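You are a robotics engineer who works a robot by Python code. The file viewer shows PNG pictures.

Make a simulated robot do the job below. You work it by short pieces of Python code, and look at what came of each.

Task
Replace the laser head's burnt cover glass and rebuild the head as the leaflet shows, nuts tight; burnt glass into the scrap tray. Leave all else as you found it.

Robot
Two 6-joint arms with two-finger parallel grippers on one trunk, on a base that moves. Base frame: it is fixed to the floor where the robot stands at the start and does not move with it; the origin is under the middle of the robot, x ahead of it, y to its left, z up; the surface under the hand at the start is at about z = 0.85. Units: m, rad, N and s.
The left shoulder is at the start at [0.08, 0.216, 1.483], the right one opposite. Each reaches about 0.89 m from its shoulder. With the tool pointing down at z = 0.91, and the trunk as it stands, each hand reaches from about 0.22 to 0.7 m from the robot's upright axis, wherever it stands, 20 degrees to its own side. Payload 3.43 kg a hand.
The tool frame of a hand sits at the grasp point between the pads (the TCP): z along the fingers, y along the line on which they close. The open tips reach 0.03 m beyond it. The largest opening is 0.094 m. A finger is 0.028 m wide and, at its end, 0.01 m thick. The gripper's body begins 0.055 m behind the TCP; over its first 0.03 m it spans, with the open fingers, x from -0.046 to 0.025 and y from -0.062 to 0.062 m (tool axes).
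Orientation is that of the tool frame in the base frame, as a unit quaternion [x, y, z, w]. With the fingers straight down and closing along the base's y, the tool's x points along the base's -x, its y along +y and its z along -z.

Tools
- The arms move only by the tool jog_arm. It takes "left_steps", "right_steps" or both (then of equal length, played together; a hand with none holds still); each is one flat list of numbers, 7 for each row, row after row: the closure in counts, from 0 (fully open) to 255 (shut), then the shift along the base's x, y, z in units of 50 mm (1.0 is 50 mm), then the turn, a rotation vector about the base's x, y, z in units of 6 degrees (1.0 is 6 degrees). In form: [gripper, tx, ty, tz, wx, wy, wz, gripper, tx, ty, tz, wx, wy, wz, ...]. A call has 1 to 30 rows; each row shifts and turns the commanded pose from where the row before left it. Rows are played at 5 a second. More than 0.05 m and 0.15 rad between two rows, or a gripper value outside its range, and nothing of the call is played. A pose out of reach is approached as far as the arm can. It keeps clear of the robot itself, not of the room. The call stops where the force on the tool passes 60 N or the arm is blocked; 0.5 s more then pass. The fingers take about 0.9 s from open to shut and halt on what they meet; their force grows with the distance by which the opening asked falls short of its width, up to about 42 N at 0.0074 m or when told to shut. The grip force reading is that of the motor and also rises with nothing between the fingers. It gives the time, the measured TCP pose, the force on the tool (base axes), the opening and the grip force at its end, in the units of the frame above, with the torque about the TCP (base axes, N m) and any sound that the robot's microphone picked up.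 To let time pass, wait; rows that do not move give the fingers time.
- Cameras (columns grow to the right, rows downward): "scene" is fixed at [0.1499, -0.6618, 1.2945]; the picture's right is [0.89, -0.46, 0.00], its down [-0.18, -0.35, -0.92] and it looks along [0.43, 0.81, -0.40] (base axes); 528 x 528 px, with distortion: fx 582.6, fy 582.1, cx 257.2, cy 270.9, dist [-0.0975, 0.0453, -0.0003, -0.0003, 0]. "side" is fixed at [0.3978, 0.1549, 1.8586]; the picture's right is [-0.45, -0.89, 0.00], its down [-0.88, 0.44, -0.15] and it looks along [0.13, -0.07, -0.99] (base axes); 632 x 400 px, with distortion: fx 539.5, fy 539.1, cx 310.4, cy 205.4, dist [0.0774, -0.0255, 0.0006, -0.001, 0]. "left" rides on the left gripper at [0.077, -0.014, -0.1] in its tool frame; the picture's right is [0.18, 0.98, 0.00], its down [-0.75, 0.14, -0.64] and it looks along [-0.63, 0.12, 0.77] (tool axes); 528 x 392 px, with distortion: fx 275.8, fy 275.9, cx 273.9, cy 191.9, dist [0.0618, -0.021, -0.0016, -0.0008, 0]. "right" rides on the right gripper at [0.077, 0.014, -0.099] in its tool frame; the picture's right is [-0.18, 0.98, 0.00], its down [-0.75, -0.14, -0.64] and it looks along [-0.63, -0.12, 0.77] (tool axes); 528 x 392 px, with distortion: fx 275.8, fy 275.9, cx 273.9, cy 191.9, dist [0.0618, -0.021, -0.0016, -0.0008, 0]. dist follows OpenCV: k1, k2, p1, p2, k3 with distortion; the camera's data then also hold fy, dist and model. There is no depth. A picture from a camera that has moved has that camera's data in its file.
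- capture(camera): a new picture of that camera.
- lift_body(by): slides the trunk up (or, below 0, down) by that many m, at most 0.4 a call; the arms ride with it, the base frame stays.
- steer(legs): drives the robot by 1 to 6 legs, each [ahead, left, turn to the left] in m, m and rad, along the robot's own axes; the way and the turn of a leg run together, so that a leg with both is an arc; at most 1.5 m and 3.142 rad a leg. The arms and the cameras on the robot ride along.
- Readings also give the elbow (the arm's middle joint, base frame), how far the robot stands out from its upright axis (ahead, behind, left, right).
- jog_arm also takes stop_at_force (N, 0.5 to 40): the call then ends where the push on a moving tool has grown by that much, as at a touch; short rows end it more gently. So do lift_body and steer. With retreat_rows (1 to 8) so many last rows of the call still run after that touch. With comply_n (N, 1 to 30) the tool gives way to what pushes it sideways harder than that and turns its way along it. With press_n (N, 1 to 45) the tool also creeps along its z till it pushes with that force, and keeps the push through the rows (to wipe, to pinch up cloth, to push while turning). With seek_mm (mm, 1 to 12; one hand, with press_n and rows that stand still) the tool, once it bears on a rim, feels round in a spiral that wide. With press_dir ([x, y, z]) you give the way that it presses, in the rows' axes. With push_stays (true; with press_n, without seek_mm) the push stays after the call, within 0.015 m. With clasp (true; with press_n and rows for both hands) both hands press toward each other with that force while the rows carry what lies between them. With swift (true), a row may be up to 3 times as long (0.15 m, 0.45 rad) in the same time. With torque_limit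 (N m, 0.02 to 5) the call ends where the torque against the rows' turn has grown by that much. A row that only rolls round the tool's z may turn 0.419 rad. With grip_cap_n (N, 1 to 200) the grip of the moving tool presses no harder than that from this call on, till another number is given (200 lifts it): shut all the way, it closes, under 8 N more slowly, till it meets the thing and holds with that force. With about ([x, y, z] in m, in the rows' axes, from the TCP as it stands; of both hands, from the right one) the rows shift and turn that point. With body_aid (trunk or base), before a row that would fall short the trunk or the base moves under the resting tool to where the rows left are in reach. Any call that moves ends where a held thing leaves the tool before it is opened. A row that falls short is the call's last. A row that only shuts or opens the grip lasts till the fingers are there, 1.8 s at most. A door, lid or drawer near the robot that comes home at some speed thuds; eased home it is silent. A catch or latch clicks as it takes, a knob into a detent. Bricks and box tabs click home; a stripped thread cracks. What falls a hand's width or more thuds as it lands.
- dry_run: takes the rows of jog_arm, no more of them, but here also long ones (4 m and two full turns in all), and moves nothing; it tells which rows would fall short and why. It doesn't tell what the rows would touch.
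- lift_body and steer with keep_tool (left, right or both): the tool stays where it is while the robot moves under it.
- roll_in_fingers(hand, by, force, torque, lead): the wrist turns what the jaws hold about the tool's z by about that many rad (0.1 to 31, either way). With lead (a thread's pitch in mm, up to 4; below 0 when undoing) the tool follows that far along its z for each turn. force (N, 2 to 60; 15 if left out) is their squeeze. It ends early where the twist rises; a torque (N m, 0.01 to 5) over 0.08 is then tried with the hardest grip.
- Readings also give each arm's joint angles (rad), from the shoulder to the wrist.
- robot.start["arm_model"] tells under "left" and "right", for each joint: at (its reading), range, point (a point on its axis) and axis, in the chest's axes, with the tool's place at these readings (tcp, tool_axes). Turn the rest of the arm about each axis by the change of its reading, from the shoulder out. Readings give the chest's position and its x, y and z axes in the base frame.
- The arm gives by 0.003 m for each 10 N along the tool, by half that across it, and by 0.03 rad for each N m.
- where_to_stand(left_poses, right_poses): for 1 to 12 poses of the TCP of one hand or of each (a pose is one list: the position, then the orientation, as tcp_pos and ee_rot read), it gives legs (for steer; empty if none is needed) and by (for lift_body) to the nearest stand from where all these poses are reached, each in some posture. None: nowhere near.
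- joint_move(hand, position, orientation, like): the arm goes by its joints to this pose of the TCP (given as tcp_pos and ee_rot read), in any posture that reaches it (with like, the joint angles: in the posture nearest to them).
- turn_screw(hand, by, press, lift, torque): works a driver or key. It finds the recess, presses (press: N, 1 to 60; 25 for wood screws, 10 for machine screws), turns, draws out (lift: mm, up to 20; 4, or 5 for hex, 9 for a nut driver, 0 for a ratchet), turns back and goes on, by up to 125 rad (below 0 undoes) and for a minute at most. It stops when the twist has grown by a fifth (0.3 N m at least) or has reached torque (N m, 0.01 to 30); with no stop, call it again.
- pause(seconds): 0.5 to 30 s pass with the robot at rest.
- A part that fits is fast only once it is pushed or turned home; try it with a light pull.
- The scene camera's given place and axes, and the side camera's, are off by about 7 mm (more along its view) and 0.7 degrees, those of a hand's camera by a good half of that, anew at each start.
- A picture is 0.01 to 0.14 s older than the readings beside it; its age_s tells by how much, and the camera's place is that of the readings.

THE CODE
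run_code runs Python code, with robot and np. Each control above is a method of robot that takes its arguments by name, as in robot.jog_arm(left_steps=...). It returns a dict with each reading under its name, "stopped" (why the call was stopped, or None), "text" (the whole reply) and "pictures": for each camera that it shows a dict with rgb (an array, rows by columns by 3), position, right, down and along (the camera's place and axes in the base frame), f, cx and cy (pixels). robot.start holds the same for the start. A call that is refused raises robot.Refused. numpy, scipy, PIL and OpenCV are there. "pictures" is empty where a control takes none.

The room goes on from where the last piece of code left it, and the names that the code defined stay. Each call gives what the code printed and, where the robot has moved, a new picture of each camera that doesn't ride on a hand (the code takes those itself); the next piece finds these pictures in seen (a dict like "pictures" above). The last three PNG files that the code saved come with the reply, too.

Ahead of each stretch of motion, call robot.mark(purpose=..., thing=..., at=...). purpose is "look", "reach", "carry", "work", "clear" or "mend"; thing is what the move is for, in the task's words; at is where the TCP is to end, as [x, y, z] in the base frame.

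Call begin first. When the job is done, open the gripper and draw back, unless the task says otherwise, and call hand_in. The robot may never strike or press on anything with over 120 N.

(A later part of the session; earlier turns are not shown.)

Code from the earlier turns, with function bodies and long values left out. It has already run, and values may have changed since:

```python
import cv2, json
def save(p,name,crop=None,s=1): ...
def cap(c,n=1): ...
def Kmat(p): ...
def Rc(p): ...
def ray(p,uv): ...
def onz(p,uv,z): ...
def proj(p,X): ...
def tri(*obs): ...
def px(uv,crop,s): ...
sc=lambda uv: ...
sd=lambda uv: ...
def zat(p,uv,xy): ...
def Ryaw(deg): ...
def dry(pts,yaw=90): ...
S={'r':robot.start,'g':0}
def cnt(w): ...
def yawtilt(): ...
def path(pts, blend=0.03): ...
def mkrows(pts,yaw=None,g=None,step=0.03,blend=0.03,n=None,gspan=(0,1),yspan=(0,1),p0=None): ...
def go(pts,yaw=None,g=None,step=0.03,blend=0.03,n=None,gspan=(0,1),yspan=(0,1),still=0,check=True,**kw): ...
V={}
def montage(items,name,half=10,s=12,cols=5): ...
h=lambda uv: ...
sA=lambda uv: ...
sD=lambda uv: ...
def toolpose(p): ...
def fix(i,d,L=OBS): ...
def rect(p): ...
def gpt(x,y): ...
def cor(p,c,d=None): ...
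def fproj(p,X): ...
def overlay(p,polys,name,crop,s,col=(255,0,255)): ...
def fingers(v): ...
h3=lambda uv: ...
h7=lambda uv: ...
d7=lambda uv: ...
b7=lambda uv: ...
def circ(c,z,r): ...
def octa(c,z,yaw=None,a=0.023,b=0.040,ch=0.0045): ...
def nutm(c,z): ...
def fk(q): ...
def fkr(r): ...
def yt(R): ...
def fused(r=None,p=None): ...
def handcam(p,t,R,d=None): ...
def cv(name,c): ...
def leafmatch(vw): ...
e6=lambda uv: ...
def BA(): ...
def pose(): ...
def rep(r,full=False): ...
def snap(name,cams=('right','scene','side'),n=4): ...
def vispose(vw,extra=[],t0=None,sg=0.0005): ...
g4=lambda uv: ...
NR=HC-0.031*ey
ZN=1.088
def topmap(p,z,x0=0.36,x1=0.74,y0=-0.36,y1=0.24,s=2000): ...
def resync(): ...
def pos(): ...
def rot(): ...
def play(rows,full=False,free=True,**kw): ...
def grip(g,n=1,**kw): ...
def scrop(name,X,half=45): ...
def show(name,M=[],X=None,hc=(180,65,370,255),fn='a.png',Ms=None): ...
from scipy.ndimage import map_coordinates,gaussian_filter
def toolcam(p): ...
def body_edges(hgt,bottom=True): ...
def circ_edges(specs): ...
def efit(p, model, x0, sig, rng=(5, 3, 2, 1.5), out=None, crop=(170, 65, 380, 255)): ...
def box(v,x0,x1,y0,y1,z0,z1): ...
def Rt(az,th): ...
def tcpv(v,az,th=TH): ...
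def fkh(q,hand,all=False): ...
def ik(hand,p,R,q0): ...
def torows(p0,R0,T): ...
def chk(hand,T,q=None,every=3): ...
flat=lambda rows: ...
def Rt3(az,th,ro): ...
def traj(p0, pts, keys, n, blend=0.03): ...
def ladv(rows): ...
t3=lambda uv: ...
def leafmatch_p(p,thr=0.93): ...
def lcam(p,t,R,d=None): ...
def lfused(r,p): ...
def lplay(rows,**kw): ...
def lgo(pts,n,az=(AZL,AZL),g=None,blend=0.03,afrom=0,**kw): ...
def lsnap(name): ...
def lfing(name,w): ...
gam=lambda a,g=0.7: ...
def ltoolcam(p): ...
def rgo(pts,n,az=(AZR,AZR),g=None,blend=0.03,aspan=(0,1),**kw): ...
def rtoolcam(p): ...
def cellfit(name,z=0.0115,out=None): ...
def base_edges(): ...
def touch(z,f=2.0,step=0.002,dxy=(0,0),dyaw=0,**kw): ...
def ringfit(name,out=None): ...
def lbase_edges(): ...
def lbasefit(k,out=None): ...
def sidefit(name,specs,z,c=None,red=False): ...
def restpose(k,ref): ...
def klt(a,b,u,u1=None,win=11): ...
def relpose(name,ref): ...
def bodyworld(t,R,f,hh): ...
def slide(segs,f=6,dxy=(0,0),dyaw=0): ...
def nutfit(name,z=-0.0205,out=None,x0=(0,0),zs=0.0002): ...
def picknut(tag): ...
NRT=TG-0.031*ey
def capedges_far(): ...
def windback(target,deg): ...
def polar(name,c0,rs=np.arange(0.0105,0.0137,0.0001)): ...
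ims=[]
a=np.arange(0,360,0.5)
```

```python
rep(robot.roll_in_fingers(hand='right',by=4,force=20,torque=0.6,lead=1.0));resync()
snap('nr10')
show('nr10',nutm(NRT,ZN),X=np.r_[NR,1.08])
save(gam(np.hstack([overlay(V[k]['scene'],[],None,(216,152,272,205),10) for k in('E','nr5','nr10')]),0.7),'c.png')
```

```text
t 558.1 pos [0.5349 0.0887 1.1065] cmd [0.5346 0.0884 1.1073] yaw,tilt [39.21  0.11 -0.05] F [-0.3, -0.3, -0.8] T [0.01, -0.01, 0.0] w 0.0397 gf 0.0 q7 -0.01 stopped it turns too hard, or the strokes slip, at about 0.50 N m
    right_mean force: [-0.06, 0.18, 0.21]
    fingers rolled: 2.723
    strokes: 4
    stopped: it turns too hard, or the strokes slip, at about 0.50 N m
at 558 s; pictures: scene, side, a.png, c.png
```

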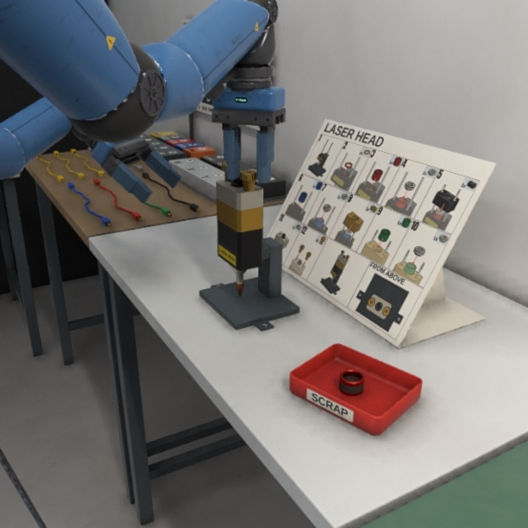

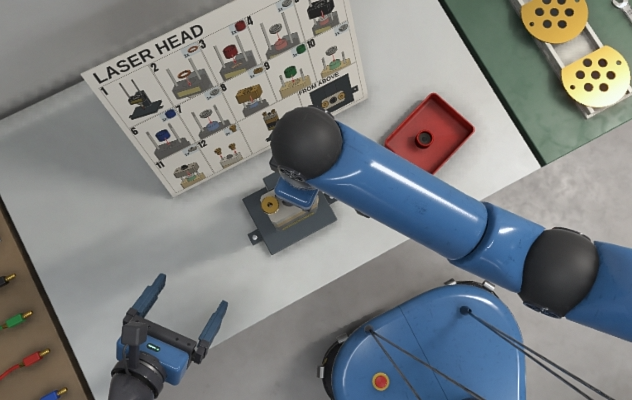

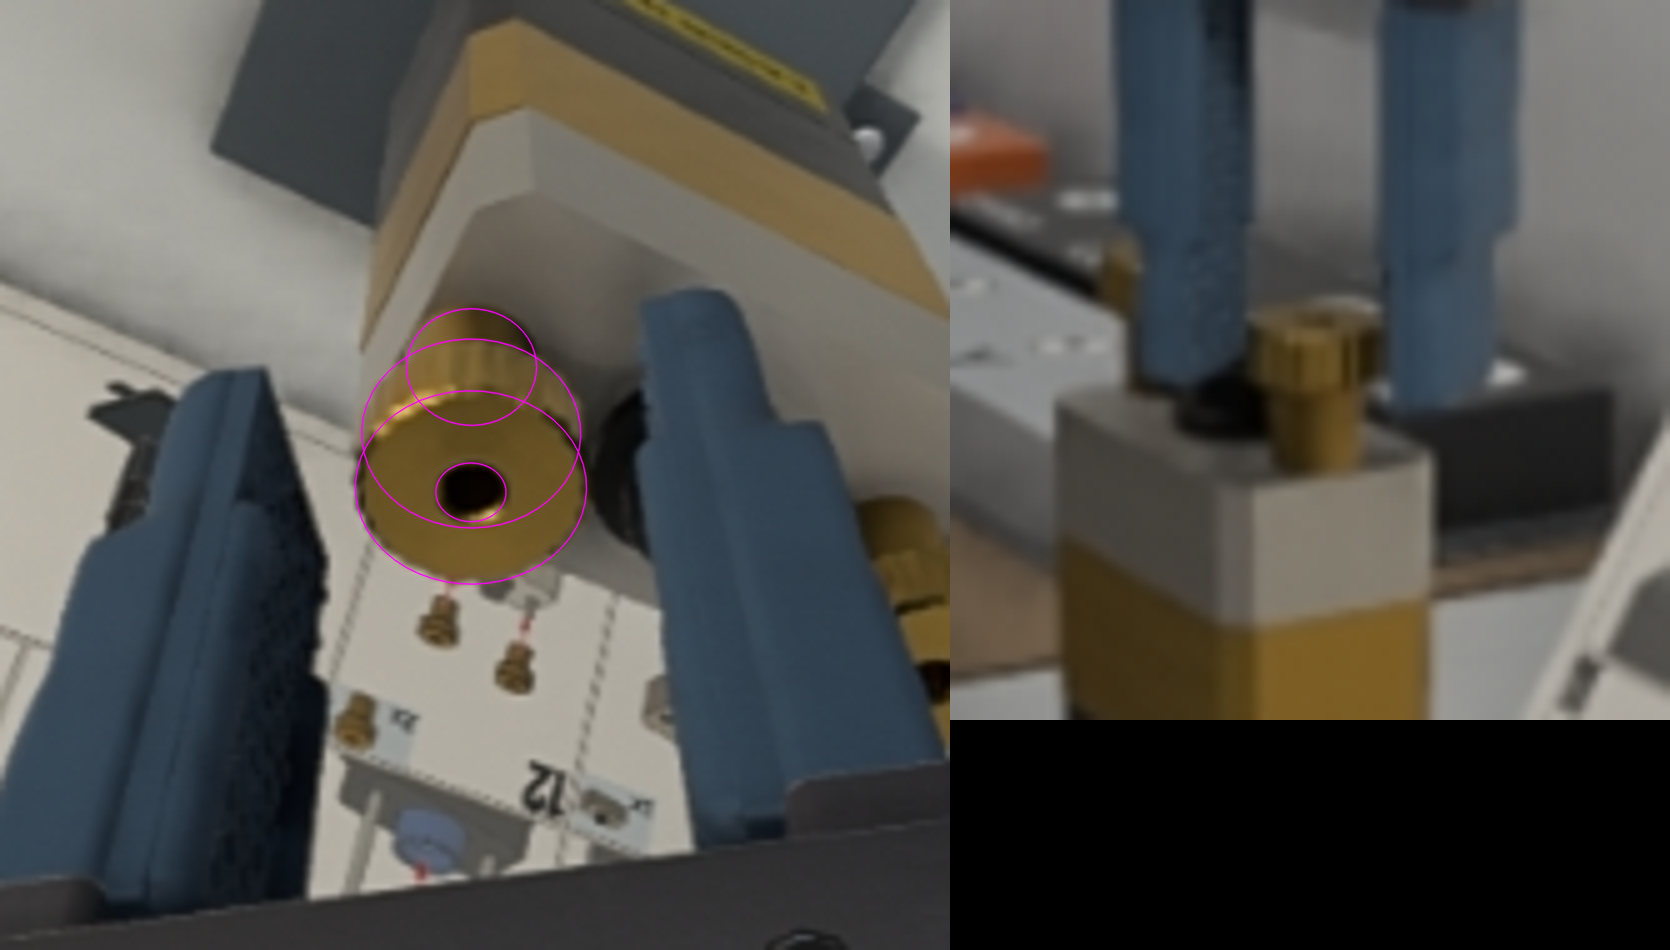

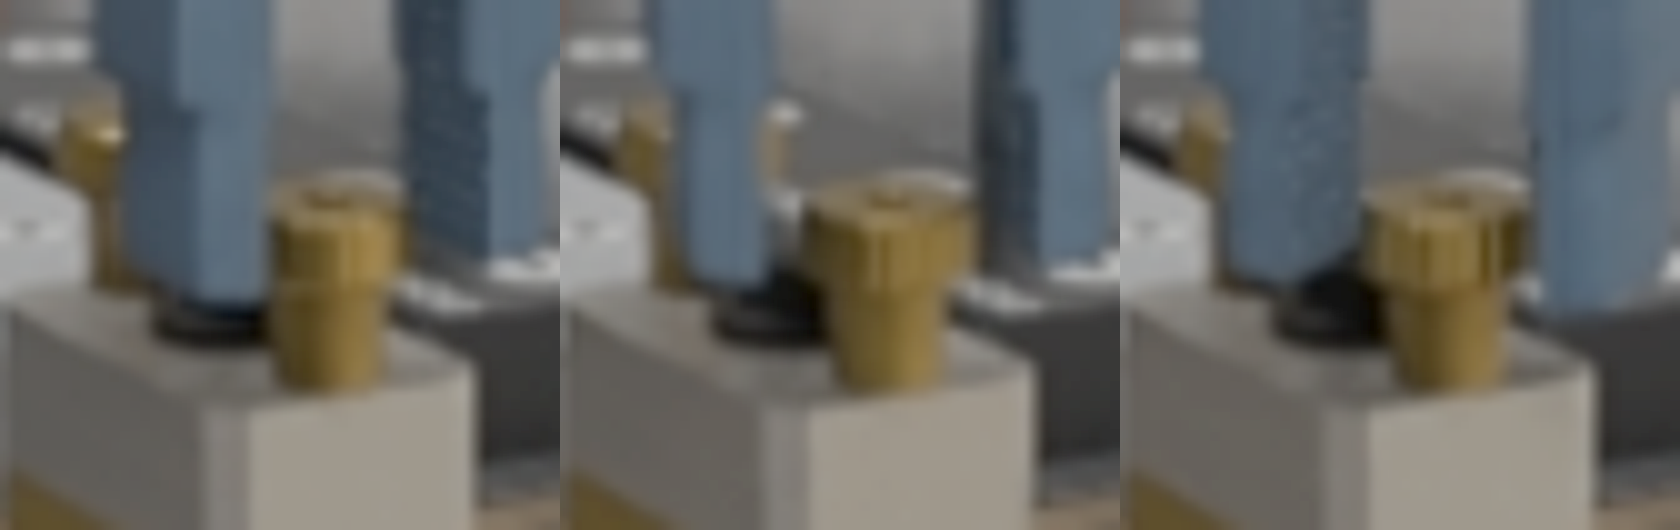

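```python
S['g']=cnt(0.039)
p=pos()
print(p, S['g'])
robot.mark(purpose='clear',thing='laser head',at=[0.635,-0.10,1.12])
r=go([(p[0],p[1],1.134),(0.59,0.02,1.13),(0.635,-0.10,1.12)],g=0,gspan=(0.3,1),blend=[0.01,0.05])
print(pos())
try:
    print(r['text'])
except Exception as e:
    print(type(r), e)
```

```text
[0.5349 0.0887 1.1065] 149.20212765957447
t 560.8 pos [ 0.6342 -0.1004  1.1204] cmd [ 0.635 -0.1    1.12 ] yaw,tilt [39.35  0.1   0.13] F [0.3, -0.1, -0.4] T [0.0, -0.04, -0.03] w 0.0922 gf 0.1 q7 -0.38 stopped None
[ 0.6346 -0.1002  1.1202]
time_s: 560.8
left_tcp_pos: [0.4583, 0.3323, 1.0289]
left_ee_rot: [0.813, -0.38, 0.4, 0.185]
left_contact_force: [-0.9, -0.1, 0.1]
left_wrist_torque: [-0.01, 0.0, -0.01]
left_width: 0.093
left_grip_force: 0.0
left_joint angles: [0.831, 0.143, 0.0, 1.623, 0.935, -1.792, 1.646]
left_elbow: [0.1398, 0.2191, 1.1294]
right_tcp_pos: [0.6339, -0.0995, 1.1215]
right_ee_rot: [-0.337, 0.941, 0.001, 0.001]
right_contact_force: [0.3, -0.1, -0.4]
right_wrist_torque: [0.0, -0.04, -0.03]
right_width: 0.0922
right_grip_force: 0.1
right_joint angles: [-0.305, 0.742, 0.0, 1.216, 0.002, -1.955, -0.38]
right_elbow: [0.3395, -0.1927, 1.2401]
right joints allow a turn about the tool's z of: [3.316, -2.618]
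trunk travel left (down, up): [-0.814, 0.026]
robot x, y, heading: [0.0018, -0.0616, 0.007]
stands out: [0.684, 0.332, 0.582, 0.344]
chest position: [0.0013, -0.0594, 1.4808]
chest axes: [[1.0, 0.0, -0.0002], [0.0, 1.0, -0.0002], [0.0002, 0.0002, 1.0]]
at 561 s; pictures: scene, side
```

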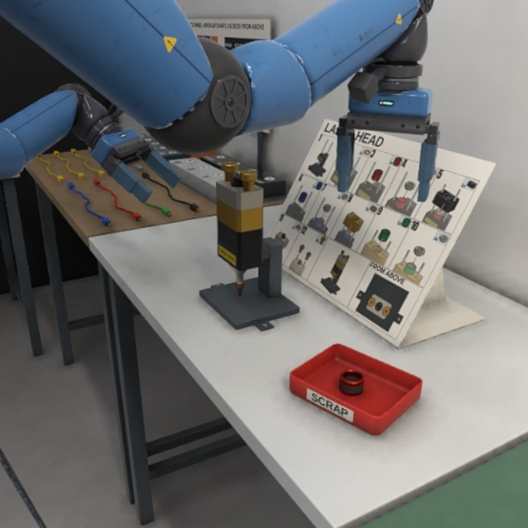

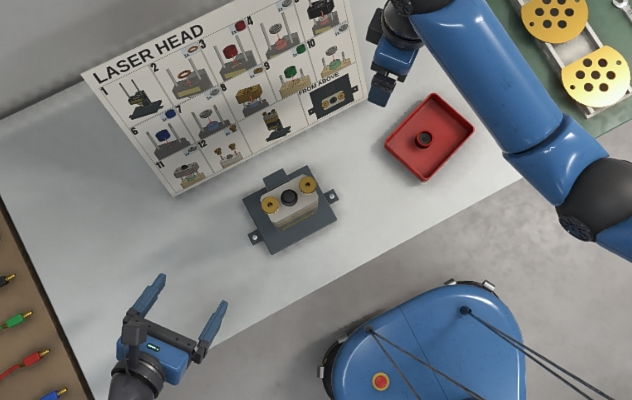

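```python
from PIL import Image
import cv2
sc=robot.capture(camera='scene')['pictures']['scene']['rgb']
sd=robot.capture(camera='side')['pictures']['side']['rgb']
st=robot.start['pictures']
print(st.keys())
a0=np.array(st['scene']['rgb']); b0=np.array(st['side']['rgb'])
def crop(im,box,k):
    x0,y0,x1,y1=box
    return cv2.resize(np.array(im)[y0:y1,x0:x1].astype(np.uint8),None,fx=k,fy=k,interpolation=cv2.INTER_CUBIC)
Image.fromarray(np.hstack([crop(a0,(190,150,310,340),5),crop(sc,(190,150,310,340),5)])).save('a.png')
Image.fromarray(np.hstack([crop(b0,(235,150,350,265),5),crop(sd,(235,150,350,265),5)])).save('b.png')
Image.fromarray(np.hstack([b0.astype(np.uint8),np.array(sd).astype(np.uint8)])).save('c.png')
```

```text
dict_keys(['scene', 'right', 'left', 'side'])
at 561 s; pictures: a.png, b.png, c.png
```

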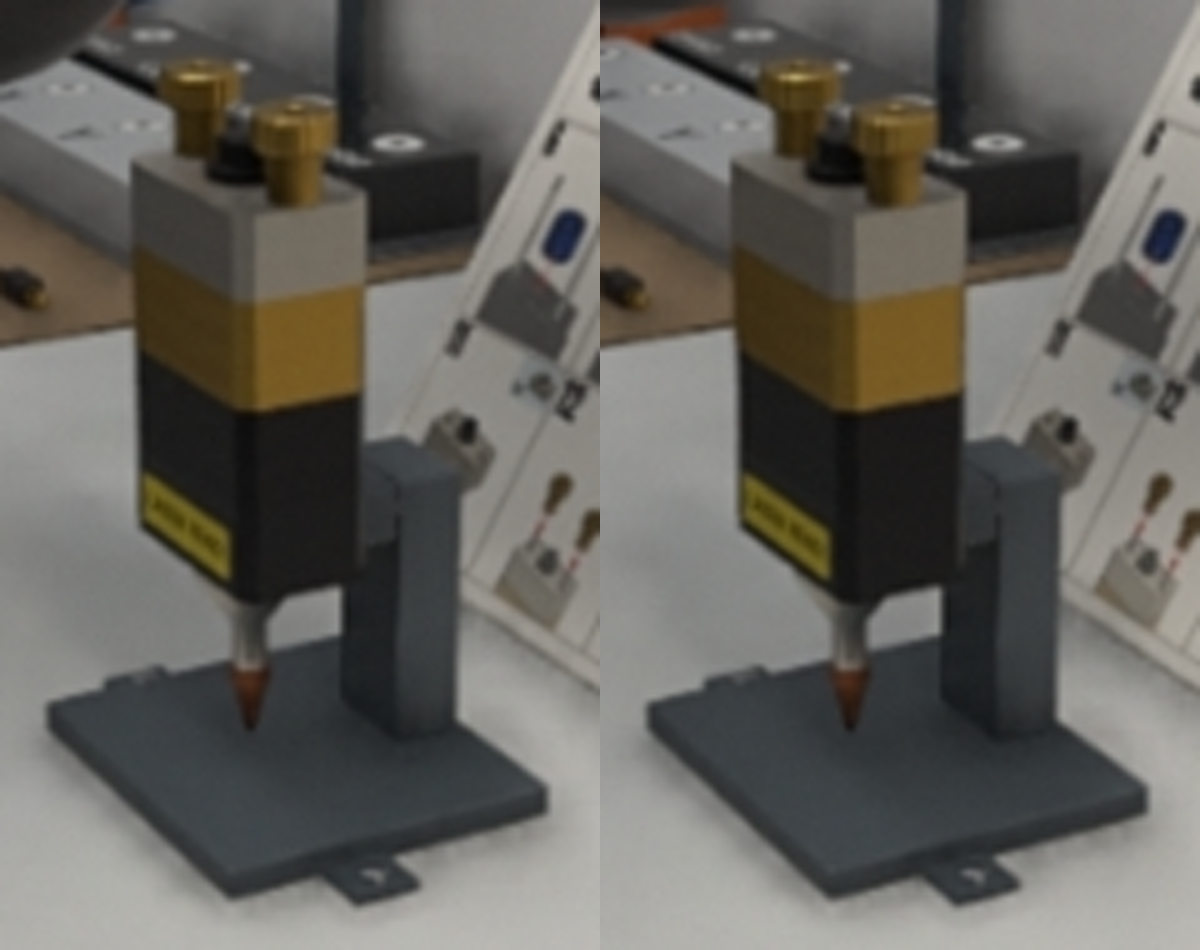

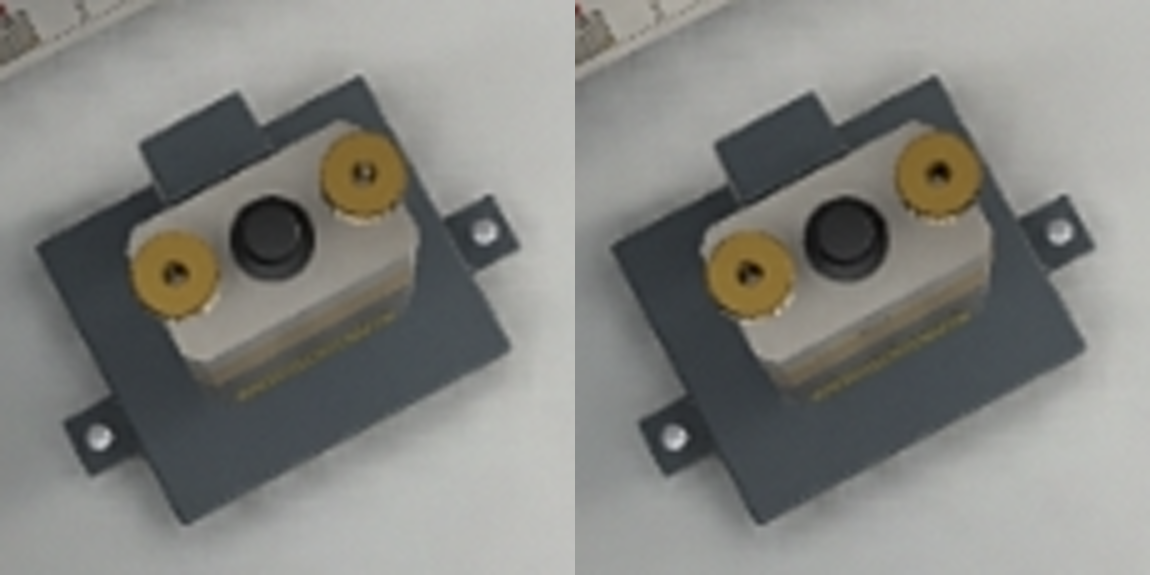

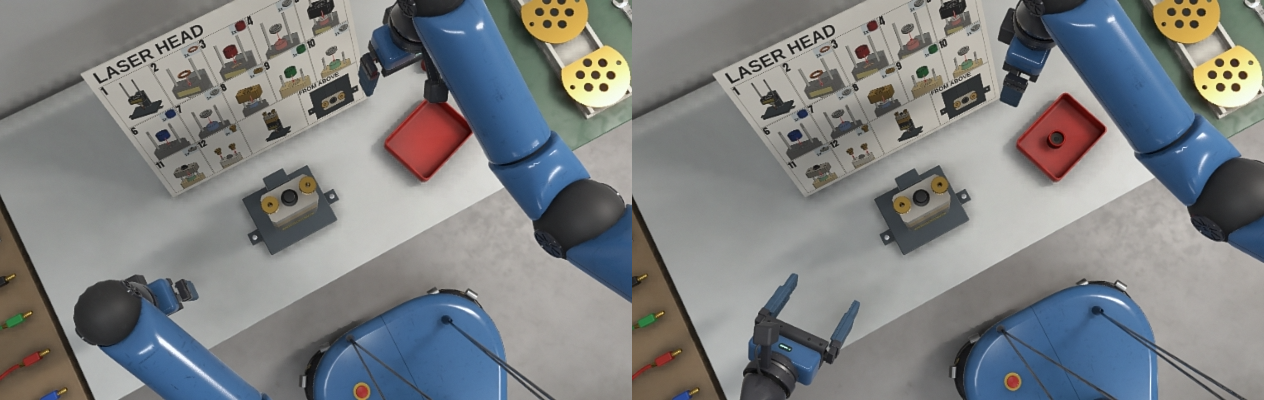

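Request:
hand_in()

```text
Handed in.
```

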